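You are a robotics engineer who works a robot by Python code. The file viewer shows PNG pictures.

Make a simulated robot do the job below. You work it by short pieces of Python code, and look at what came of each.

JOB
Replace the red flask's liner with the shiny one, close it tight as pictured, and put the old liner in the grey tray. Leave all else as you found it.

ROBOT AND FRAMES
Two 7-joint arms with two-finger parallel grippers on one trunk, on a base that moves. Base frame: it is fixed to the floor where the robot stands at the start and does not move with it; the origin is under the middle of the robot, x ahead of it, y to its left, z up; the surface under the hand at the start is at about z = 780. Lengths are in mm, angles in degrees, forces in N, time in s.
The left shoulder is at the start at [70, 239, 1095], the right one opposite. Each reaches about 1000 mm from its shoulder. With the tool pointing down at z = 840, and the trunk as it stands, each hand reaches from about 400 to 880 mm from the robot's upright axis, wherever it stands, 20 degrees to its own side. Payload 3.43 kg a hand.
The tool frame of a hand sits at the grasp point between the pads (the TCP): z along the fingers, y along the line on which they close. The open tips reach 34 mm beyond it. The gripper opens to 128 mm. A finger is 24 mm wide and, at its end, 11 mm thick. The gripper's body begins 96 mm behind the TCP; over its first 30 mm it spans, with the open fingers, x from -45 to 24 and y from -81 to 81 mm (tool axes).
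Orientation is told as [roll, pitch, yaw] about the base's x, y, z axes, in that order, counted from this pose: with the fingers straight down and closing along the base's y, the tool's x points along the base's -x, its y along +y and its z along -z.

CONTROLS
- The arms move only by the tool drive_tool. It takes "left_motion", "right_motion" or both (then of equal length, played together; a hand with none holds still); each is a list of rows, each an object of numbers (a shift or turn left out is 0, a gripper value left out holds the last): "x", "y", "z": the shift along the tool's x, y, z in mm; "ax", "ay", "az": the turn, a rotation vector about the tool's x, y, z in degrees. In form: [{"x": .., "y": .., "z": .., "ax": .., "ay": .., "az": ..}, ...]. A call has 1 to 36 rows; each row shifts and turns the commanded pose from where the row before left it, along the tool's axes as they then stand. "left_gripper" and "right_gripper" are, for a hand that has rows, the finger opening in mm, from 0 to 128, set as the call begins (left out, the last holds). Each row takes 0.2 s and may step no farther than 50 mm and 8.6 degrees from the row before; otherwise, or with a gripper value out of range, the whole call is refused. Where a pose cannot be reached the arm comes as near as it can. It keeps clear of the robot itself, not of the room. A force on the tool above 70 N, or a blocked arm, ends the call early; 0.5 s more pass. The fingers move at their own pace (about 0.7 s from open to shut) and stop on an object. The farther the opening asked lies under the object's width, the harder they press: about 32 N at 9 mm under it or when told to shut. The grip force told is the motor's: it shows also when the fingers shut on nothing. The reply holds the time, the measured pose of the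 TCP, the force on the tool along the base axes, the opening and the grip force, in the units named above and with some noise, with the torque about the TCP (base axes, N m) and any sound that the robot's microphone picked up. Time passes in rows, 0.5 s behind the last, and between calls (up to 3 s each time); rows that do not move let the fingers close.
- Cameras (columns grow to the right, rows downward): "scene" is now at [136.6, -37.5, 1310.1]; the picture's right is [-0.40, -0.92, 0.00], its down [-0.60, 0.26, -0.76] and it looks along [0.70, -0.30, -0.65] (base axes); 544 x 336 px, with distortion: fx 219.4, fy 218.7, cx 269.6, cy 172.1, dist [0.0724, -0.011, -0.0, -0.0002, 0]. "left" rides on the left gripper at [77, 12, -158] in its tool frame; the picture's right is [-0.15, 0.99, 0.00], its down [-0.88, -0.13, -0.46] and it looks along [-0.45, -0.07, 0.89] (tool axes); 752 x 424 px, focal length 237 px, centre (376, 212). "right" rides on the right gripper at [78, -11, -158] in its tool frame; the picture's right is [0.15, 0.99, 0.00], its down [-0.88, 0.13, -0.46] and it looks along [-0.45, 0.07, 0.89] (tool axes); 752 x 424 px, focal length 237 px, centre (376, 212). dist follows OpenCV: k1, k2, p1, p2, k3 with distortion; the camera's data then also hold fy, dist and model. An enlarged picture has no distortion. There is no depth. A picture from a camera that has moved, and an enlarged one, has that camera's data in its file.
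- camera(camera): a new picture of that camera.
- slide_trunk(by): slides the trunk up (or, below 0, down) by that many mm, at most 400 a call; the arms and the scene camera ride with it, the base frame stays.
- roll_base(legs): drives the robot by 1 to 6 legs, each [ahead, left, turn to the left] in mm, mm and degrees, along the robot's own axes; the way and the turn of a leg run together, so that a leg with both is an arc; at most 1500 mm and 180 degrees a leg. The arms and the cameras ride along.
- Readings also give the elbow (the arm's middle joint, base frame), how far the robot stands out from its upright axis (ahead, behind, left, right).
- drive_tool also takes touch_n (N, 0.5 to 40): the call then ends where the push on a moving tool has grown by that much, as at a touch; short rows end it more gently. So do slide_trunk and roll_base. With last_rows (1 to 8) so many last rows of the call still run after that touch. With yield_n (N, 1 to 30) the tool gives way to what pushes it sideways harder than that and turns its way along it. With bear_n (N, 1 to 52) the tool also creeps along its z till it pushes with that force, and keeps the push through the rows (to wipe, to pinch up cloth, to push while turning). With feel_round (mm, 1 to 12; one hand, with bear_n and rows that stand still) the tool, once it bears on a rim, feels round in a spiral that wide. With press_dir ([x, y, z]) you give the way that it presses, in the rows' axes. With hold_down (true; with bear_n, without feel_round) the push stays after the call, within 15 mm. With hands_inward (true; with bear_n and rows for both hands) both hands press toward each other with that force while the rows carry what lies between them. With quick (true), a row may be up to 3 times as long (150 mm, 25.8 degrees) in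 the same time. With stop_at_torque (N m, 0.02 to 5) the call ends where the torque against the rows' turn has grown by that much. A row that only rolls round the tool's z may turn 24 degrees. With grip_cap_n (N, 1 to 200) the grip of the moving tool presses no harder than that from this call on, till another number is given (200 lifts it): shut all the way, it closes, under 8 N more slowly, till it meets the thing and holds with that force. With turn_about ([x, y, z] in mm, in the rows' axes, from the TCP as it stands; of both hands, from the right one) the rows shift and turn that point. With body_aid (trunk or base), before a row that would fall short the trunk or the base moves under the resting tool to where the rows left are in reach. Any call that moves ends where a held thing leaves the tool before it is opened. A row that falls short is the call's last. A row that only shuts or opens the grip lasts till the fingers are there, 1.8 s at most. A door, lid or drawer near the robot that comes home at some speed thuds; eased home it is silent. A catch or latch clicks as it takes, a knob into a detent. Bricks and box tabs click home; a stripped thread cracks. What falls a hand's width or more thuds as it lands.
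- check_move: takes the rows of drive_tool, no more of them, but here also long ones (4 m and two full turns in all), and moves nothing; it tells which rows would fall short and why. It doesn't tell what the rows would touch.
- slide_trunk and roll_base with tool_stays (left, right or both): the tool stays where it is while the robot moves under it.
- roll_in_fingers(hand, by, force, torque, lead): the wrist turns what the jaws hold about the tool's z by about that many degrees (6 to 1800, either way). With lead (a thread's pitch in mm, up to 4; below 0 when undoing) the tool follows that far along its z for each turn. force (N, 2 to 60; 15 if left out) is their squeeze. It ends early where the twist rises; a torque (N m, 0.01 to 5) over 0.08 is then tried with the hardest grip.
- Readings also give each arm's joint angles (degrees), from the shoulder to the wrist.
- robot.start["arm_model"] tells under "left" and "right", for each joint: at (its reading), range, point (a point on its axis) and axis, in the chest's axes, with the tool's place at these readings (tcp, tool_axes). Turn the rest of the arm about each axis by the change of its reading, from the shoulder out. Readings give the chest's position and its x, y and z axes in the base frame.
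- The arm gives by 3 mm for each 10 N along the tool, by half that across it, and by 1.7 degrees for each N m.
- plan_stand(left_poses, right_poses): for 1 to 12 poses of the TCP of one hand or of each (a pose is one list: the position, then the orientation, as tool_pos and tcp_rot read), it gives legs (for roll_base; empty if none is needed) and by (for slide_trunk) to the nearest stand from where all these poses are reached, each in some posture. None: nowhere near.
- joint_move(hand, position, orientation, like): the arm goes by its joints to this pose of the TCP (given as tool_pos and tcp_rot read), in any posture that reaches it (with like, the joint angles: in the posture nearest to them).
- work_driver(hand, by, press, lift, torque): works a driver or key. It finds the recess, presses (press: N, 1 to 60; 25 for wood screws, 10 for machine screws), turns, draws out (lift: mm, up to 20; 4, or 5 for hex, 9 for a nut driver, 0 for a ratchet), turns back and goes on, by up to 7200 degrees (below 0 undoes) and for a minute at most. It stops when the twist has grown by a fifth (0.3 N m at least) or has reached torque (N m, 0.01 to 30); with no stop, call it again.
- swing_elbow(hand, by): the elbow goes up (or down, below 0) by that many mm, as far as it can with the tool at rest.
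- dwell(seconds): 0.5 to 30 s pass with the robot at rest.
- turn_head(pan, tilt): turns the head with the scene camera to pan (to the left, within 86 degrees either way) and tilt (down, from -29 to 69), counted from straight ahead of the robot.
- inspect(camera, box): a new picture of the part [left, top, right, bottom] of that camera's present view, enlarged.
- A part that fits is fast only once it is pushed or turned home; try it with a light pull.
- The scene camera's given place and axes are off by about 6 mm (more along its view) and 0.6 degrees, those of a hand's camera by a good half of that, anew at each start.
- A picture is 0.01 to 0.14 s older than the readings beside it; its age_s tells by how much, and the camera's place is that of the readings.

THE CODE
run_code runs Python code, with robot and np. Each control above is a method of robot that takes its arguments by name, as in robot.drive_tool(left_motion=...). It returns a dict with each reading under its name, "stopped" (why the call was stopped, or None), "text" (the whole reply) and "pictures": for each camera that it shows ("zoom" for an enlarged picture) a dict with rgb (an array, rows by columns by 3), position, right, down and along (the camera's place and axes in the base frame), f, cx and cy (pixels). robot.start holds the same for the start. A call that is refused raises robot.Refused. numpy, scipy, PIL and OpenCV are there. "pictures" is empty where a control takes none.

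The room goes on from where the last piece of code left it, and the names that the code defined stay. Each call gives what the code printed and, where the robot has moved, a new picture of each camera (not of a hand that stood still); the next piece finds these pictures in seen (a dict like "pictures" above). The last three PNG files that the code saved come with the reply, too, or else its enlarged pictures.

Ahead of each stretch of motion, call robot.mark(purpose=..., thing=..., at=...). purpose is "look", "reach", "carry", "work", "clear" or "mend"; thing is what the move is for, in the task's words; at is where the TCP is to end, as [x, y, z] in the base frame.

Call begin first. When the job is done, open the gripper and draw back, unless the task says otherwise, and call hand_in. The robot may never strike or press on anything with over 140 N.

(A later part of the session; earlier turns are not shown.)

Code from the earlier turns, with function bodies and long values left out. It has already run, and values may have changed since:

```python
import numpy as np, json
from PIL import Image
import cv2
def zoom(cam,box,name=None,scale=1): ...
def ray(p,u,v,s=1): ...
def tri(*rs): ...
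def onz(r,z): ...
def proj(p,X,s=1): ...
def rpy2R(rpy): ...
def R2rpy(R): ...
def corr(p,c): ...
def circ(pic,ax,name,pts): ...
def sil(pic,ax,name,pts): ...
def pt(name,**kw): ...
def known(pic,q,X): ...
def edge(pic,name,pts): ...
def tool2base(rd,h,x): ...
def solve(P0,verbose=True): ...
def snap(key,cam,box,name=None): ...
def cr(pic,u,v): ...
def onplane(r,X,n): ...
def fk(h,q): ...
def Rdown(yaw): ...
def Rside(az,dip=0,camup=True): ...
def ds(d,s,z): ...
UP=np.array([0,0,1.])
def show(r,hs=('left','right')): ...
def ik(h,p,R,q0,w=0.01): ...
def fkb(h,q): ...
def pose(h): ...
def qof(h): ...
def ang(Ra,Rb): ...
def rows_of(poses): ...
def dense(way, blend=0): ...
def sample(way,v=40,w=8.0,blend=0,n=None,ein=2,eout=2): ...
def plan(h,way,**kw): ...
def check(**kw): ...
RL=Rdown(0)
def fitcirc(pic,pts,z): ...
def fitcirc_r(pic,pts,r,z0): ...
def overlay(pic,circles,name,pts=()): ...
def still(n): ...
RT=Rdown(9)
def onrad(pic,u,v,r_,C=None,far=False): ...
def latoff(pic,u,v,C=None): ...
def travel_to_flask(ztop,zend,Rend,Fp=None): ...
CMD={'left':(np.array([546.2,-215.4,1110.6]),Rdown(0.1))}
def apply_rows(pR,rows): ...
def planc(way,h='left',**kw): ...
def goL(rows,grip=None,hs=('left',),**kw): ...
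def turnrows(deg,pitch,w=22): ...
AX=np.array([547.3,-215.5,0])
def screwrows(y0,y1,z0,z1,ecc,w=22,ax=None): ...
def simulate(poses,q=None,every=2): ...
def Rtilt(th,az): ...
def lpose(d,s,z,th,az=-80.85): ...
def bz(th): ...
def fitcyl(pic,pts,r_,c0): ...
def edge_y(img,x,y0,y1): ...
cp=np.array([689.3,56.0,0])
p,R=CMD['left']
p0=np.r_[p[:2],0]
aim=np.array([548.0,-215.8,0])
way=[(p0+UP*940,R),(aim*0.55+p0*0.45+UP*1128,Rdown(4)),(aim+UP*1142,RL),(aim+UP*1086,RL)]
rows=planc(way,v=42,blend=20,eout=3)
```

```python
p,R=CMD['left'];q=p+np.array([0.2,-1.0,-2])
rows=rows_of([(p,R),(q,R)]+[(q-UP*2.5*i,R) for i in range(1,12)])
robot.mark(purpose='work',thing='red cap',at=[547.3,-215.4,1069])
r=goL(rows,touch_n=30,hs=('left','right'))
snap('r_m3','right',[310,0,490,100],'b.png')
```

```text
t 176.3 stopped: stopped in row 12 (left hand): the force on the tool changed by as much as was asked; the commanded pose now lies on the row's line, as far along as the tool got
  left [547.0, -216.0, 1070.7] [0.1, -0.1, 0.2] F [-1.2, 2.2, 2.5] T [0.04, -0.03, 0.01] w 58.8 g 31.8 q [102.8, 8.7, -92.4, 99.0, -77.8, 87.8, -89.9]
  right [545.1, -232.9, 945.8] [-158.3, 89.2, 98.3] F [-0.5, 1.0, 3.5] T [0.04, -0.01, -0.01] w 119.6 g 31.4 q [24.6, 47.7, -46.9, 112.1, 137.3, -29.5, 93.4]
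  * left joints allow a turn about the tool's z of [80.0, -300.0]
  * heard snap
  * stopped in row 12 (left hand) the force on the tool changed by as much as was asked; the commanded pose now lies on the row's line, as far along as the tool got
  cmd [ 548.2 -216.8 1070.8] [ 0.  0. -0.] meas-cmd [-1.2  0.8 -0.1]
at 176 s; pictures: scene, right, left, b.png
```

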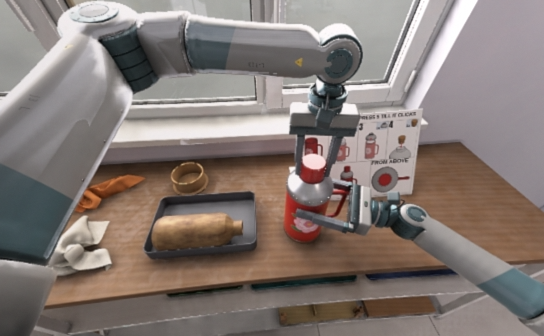

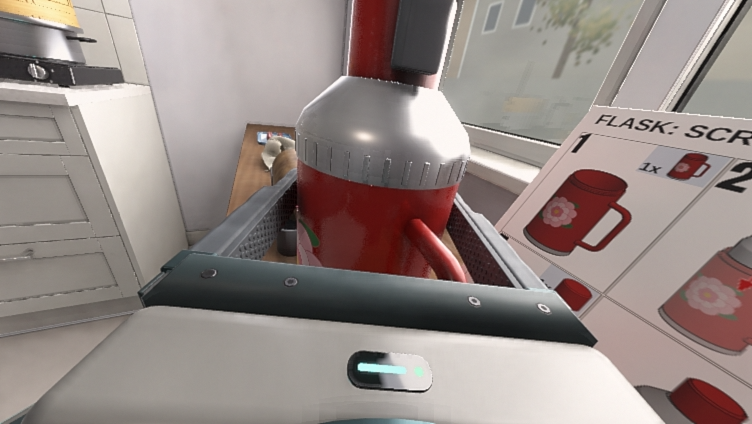

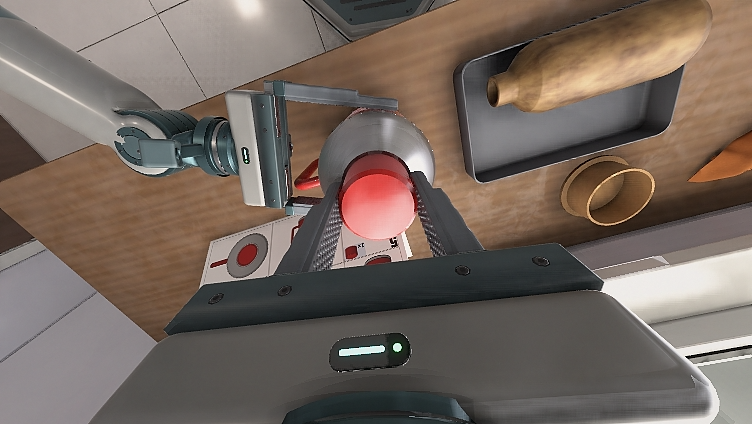

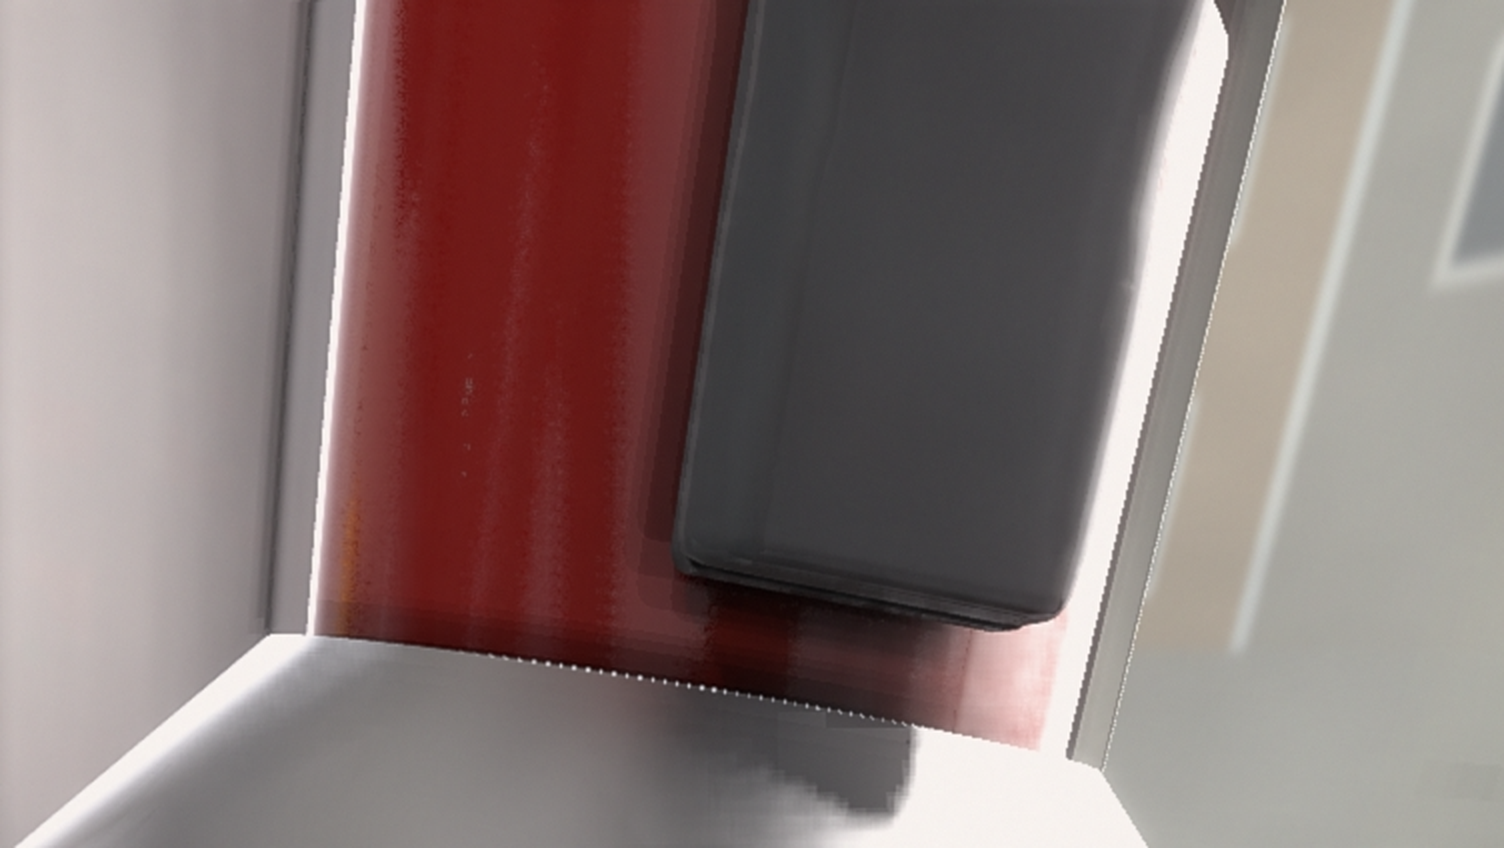

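```python
r=goL([dict(z=-1.1),dict(z=-1.1)]+still(2),hs=('left','right'))
snap('r_m4','right',[310,0,490,100],'b.png')
```

```text
t 177.1 stopped: None
  left [547.2, -216.3, 1070.8] [0.3, -0.1, 0.2] F [-0.2, 2.3, -3.2] T [0.11, -0.03, 0.0] w 58.8 g 32.0 q [102.8, 8.7, -92.4, 99.0, -77.8, 87.9, -89.9]
  right [545.2, -233.1, 945.8] [-156.8, 89.1, 99.7] F [-2.5, -1.4, 2.4] T [0.12, 0.05, -0.08] w 119.6 g 31.7 q [24.5, 47.7, -46.8, 112.2, 137.4, -29.5, 93.4]
  * left_mean force [0.11, 2.73, -1.84]
  * right_mean force [-1.65, -0.85, 3.41]
  * left joints allow a turn about the tool's z of [80.0, -300.0]
  cmd [ 548.2 -216.8 1073. ] [ 0.  0. -0.] meas-cmd [-1.   0.5 -2.2]
at 177 s; pictures: scene, b.png
```

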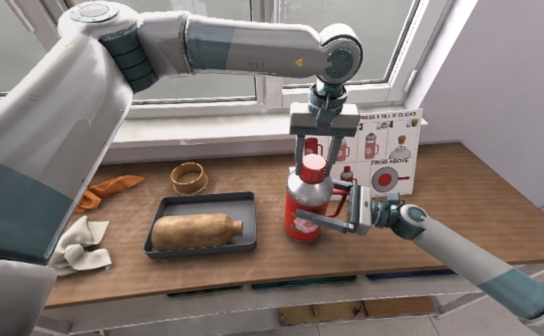

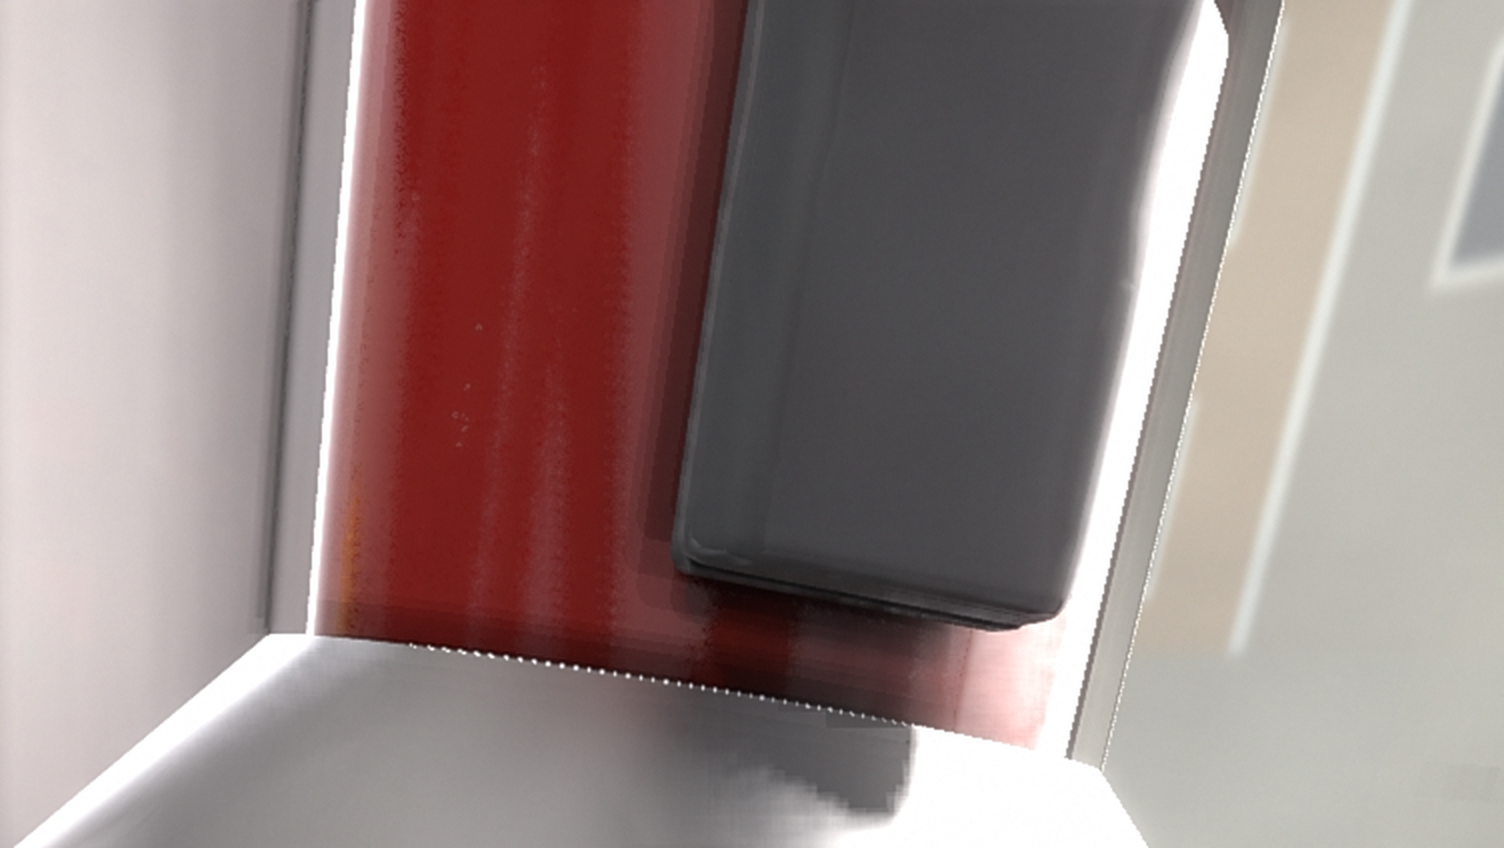

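```python
p,R=CMD['left'];pr,Rr=pose('right')
endL=np.array([540,-130,1200.])
rl=planc([(np.r_[p[:2],1150],R),(endL,R)],n=10,blend=15)
rr=plan('right',[(pr-Rr[:,2]*175,Rr)],n=10,ein=3)
check(left_motion=rl,right_motion=rr)
robot.mark(purpose='clear',thing='red flask',at=endL.tolist())
r=show(robot.drive_tool(left_motion=still(2),right_motion=still(2),left_gripper=110,right_gripper=128))
r=show(robot.drive_tool(left_motion=rl,right_motion=rr))
snap('s_e1','scene',[130,130,350,265],'a.png')
snap('r_e1','right',[260,0,500,270],'b.png')
```

```text
every row is in reach
t 178.1 stopped: None
  left [548.5, -216.2, 1072.1] [0.2, -0.1, 0.2] F [-1.1, -1.0, 0.2] T [-0.01, 0.01, -0.01] w 110.3 g 0.0 q [102.9, 8.7, -92.3, 99.0, -77.8, 87.8, -89.9]
  right [544.3, -232.8, 944.3] [-153.8, 89.1, 102.7] F [-0.1, -0.1, -0.5] T [0.02, -0.03, 0.01] w 128.0 g 0.1 q [24.5, 47.5, -46.8, 112.0, 137.4, -29.6, 93.3]
  * left_mean force [-0.07, 0.69, -0.47]
  * right_mean force [-0.28, -0.53, 0.54]
  * left joints allow a turn about the tool's z of [80.0, -300.0]
  * right joints allow a turn about the tool's z of [100.0, -290.0]
t 181.1 stopped: None
  left [539.4, -129.4, 1199.2] [0.2, -0.1, 0.2] F [0.5, 0.1, 0.3] T [-0.01, 0.0, -0.02] w 110.3 g 0.0 q [112.1, 19.4, -84.0, 101.6, -66.9, 98.5, -94.7]
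  right [503.1, -403.5, 942.0] [-153.7, 89.1, 103.0] F [-0.7, -0.7, -0.4] T [0.0, 0.03, 0.03] w 128.0 g 0.0 q [0.8, 55.6, -15.0, 108.0, 144.9, -53.6, 88.5]
  * left joints allow a turn about the tool's z of [80.0, -310.0]
  * right joints allow a turn about the tool's z of [100.0, -290.0]
at 181 s; pictures: scene, right, left, a.png, b.png
```

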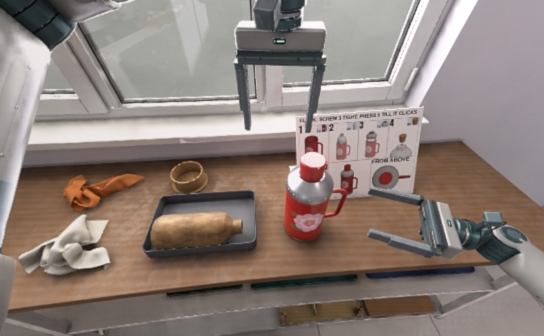

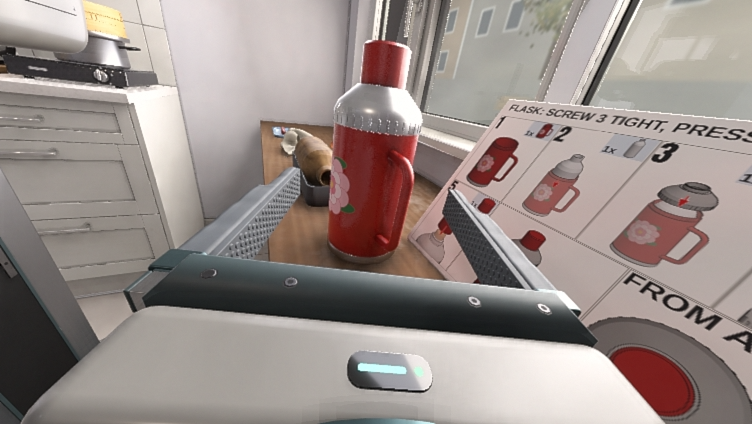

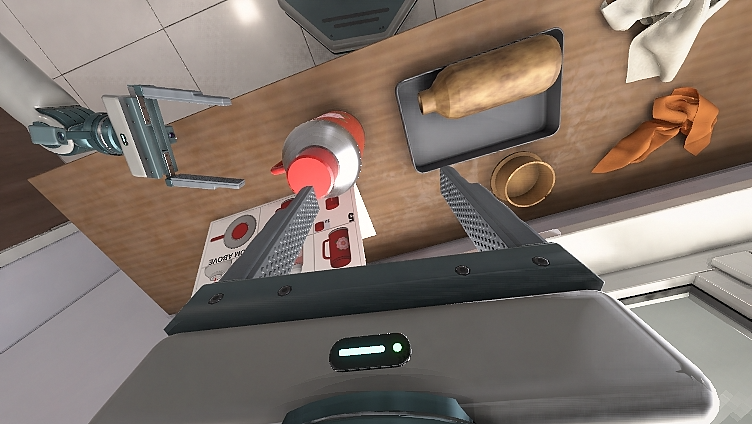

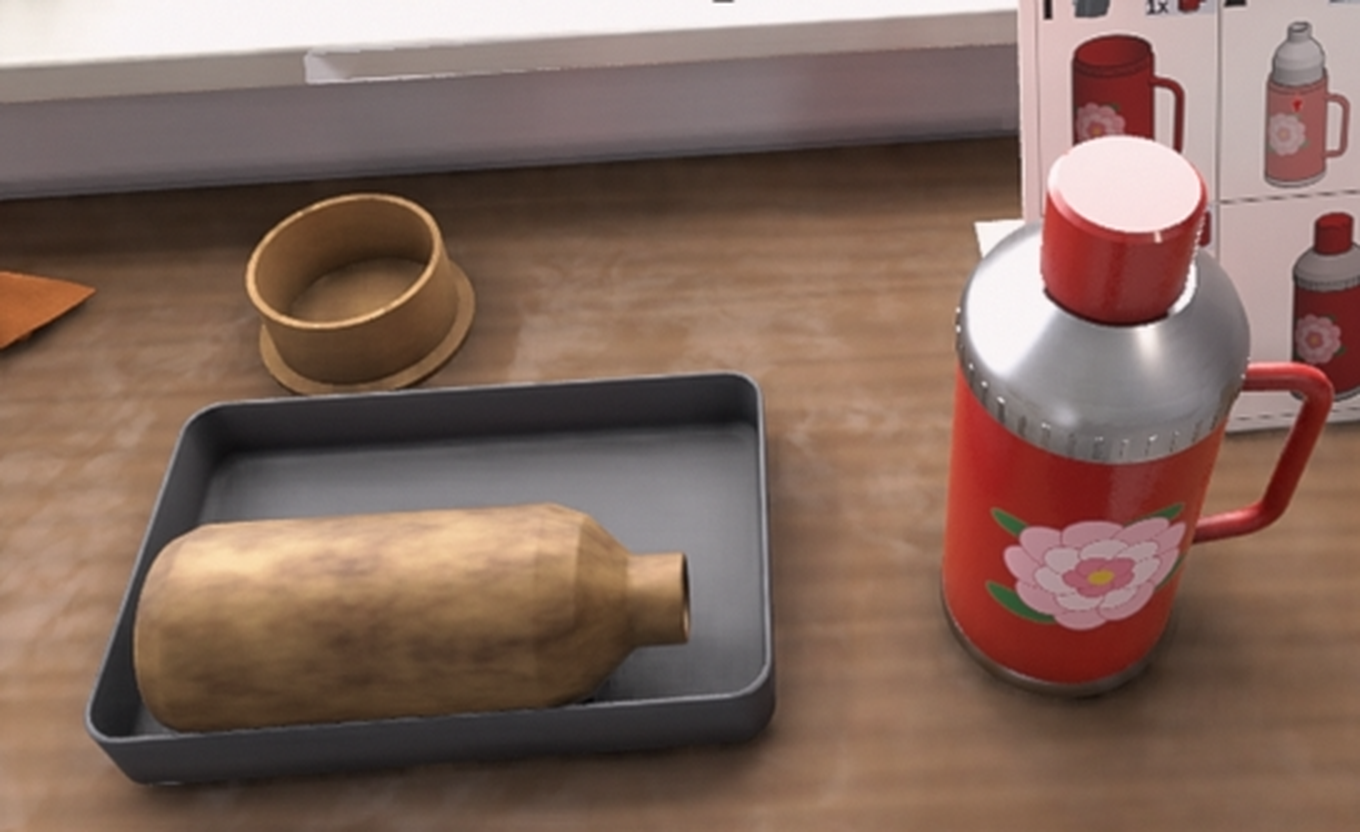

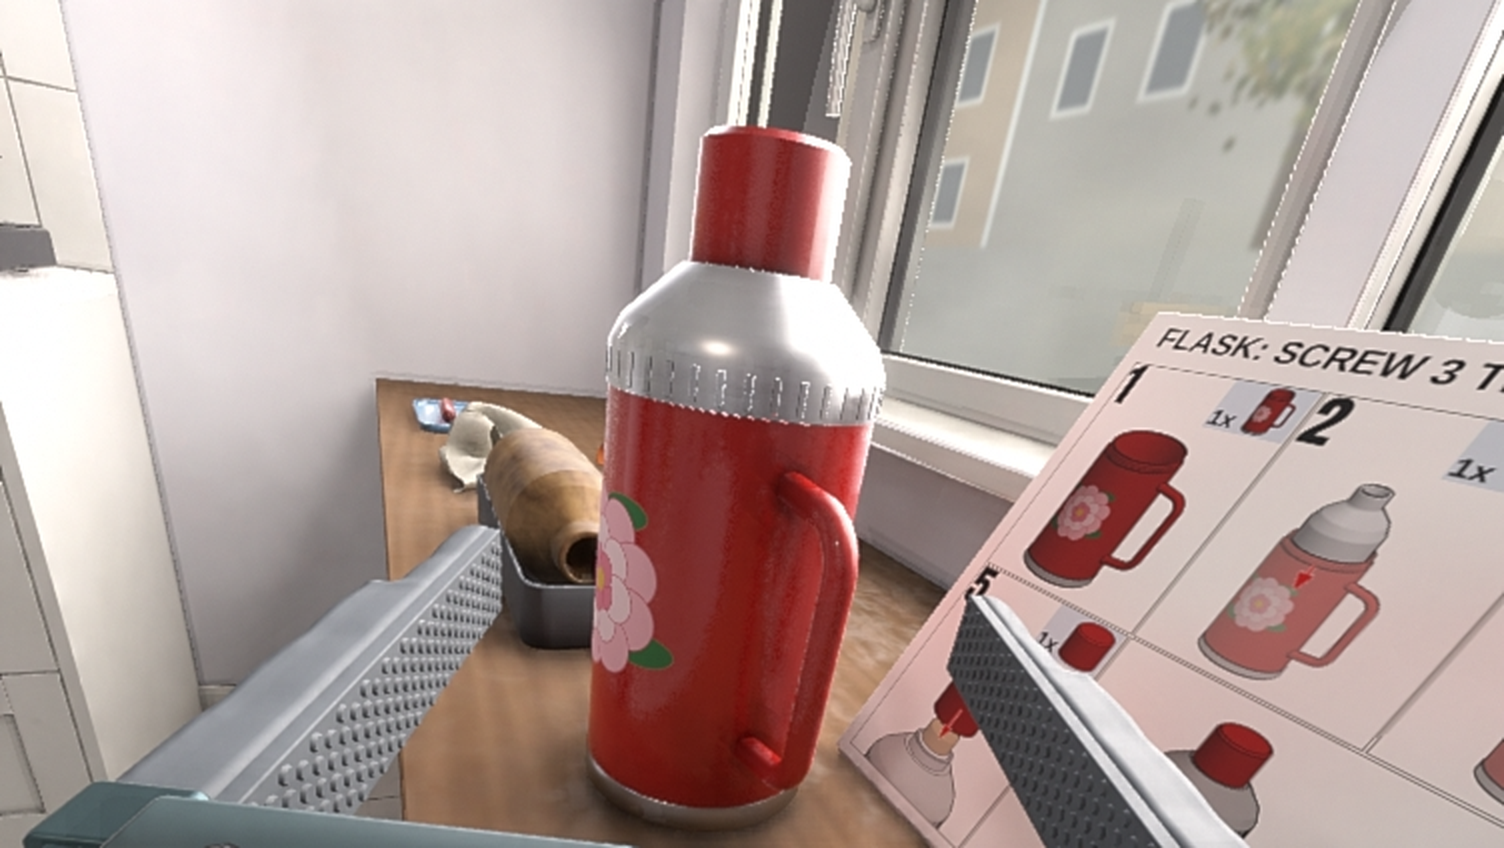

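```python
def linerpos():
    p=zoom('left',[400,20,580,130]);im=p['rgb'].astype(float);return p
a=linerpos();robot.dwell(seconds=2);b=linerpos();robot.dwell(seconds=3);c=linerpos()
g=[cv2.cvtColor(x['rgb'],cv2.COLOR_RGB2GRAY).astype(np.float32) for x in(a,b,c)]
for i in (1,2):
    print('liner shift px',np.round(cv2.phaseCorrelate(g[0][90:330,150:620],g[i][90:330,150:620])[0],2))
Image.fromarray(np.vstack([a['rgb'],b['rgb'],c['rgb']])).save('a.png')
```

```text
liner shift px [-0.03  0.08]
liner shift px [-0.07  0.09]
at 186 s; pictures: scene, a.png
```

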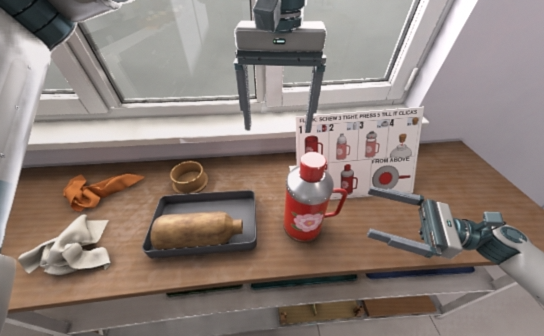

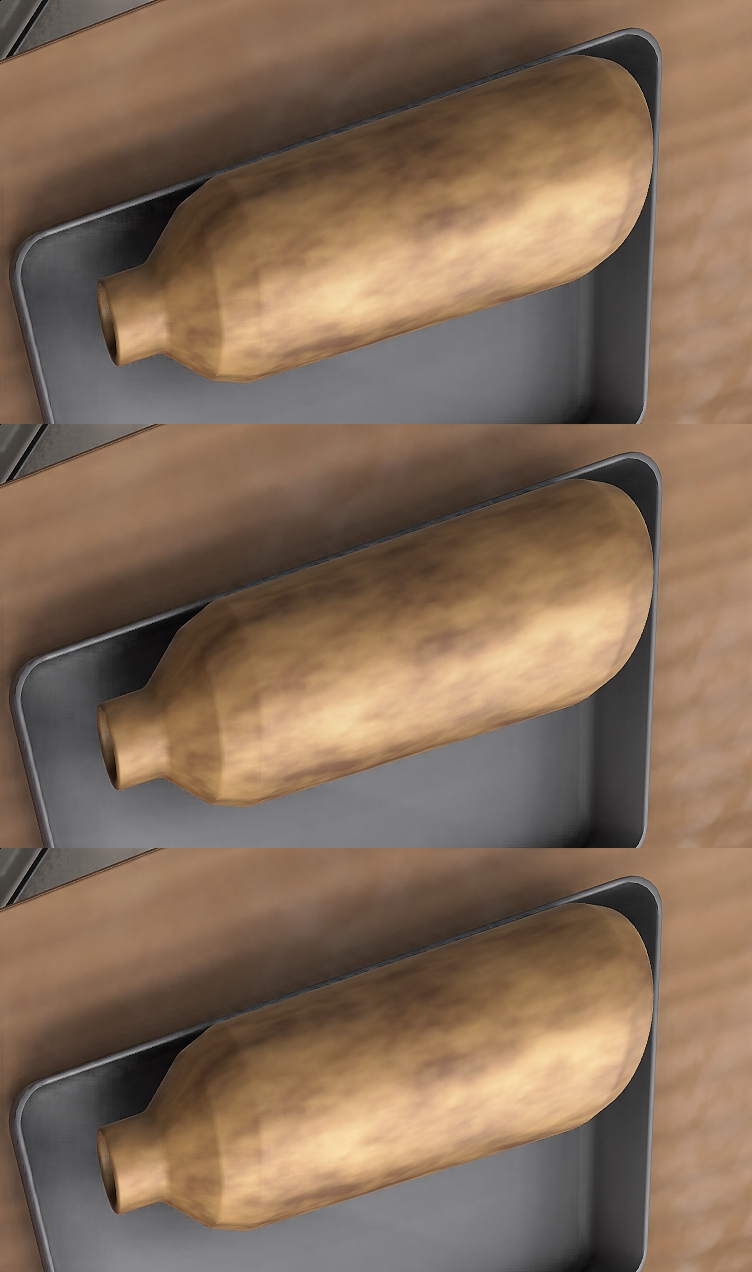

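Request:
hand_in()

```text
Handed in.
```

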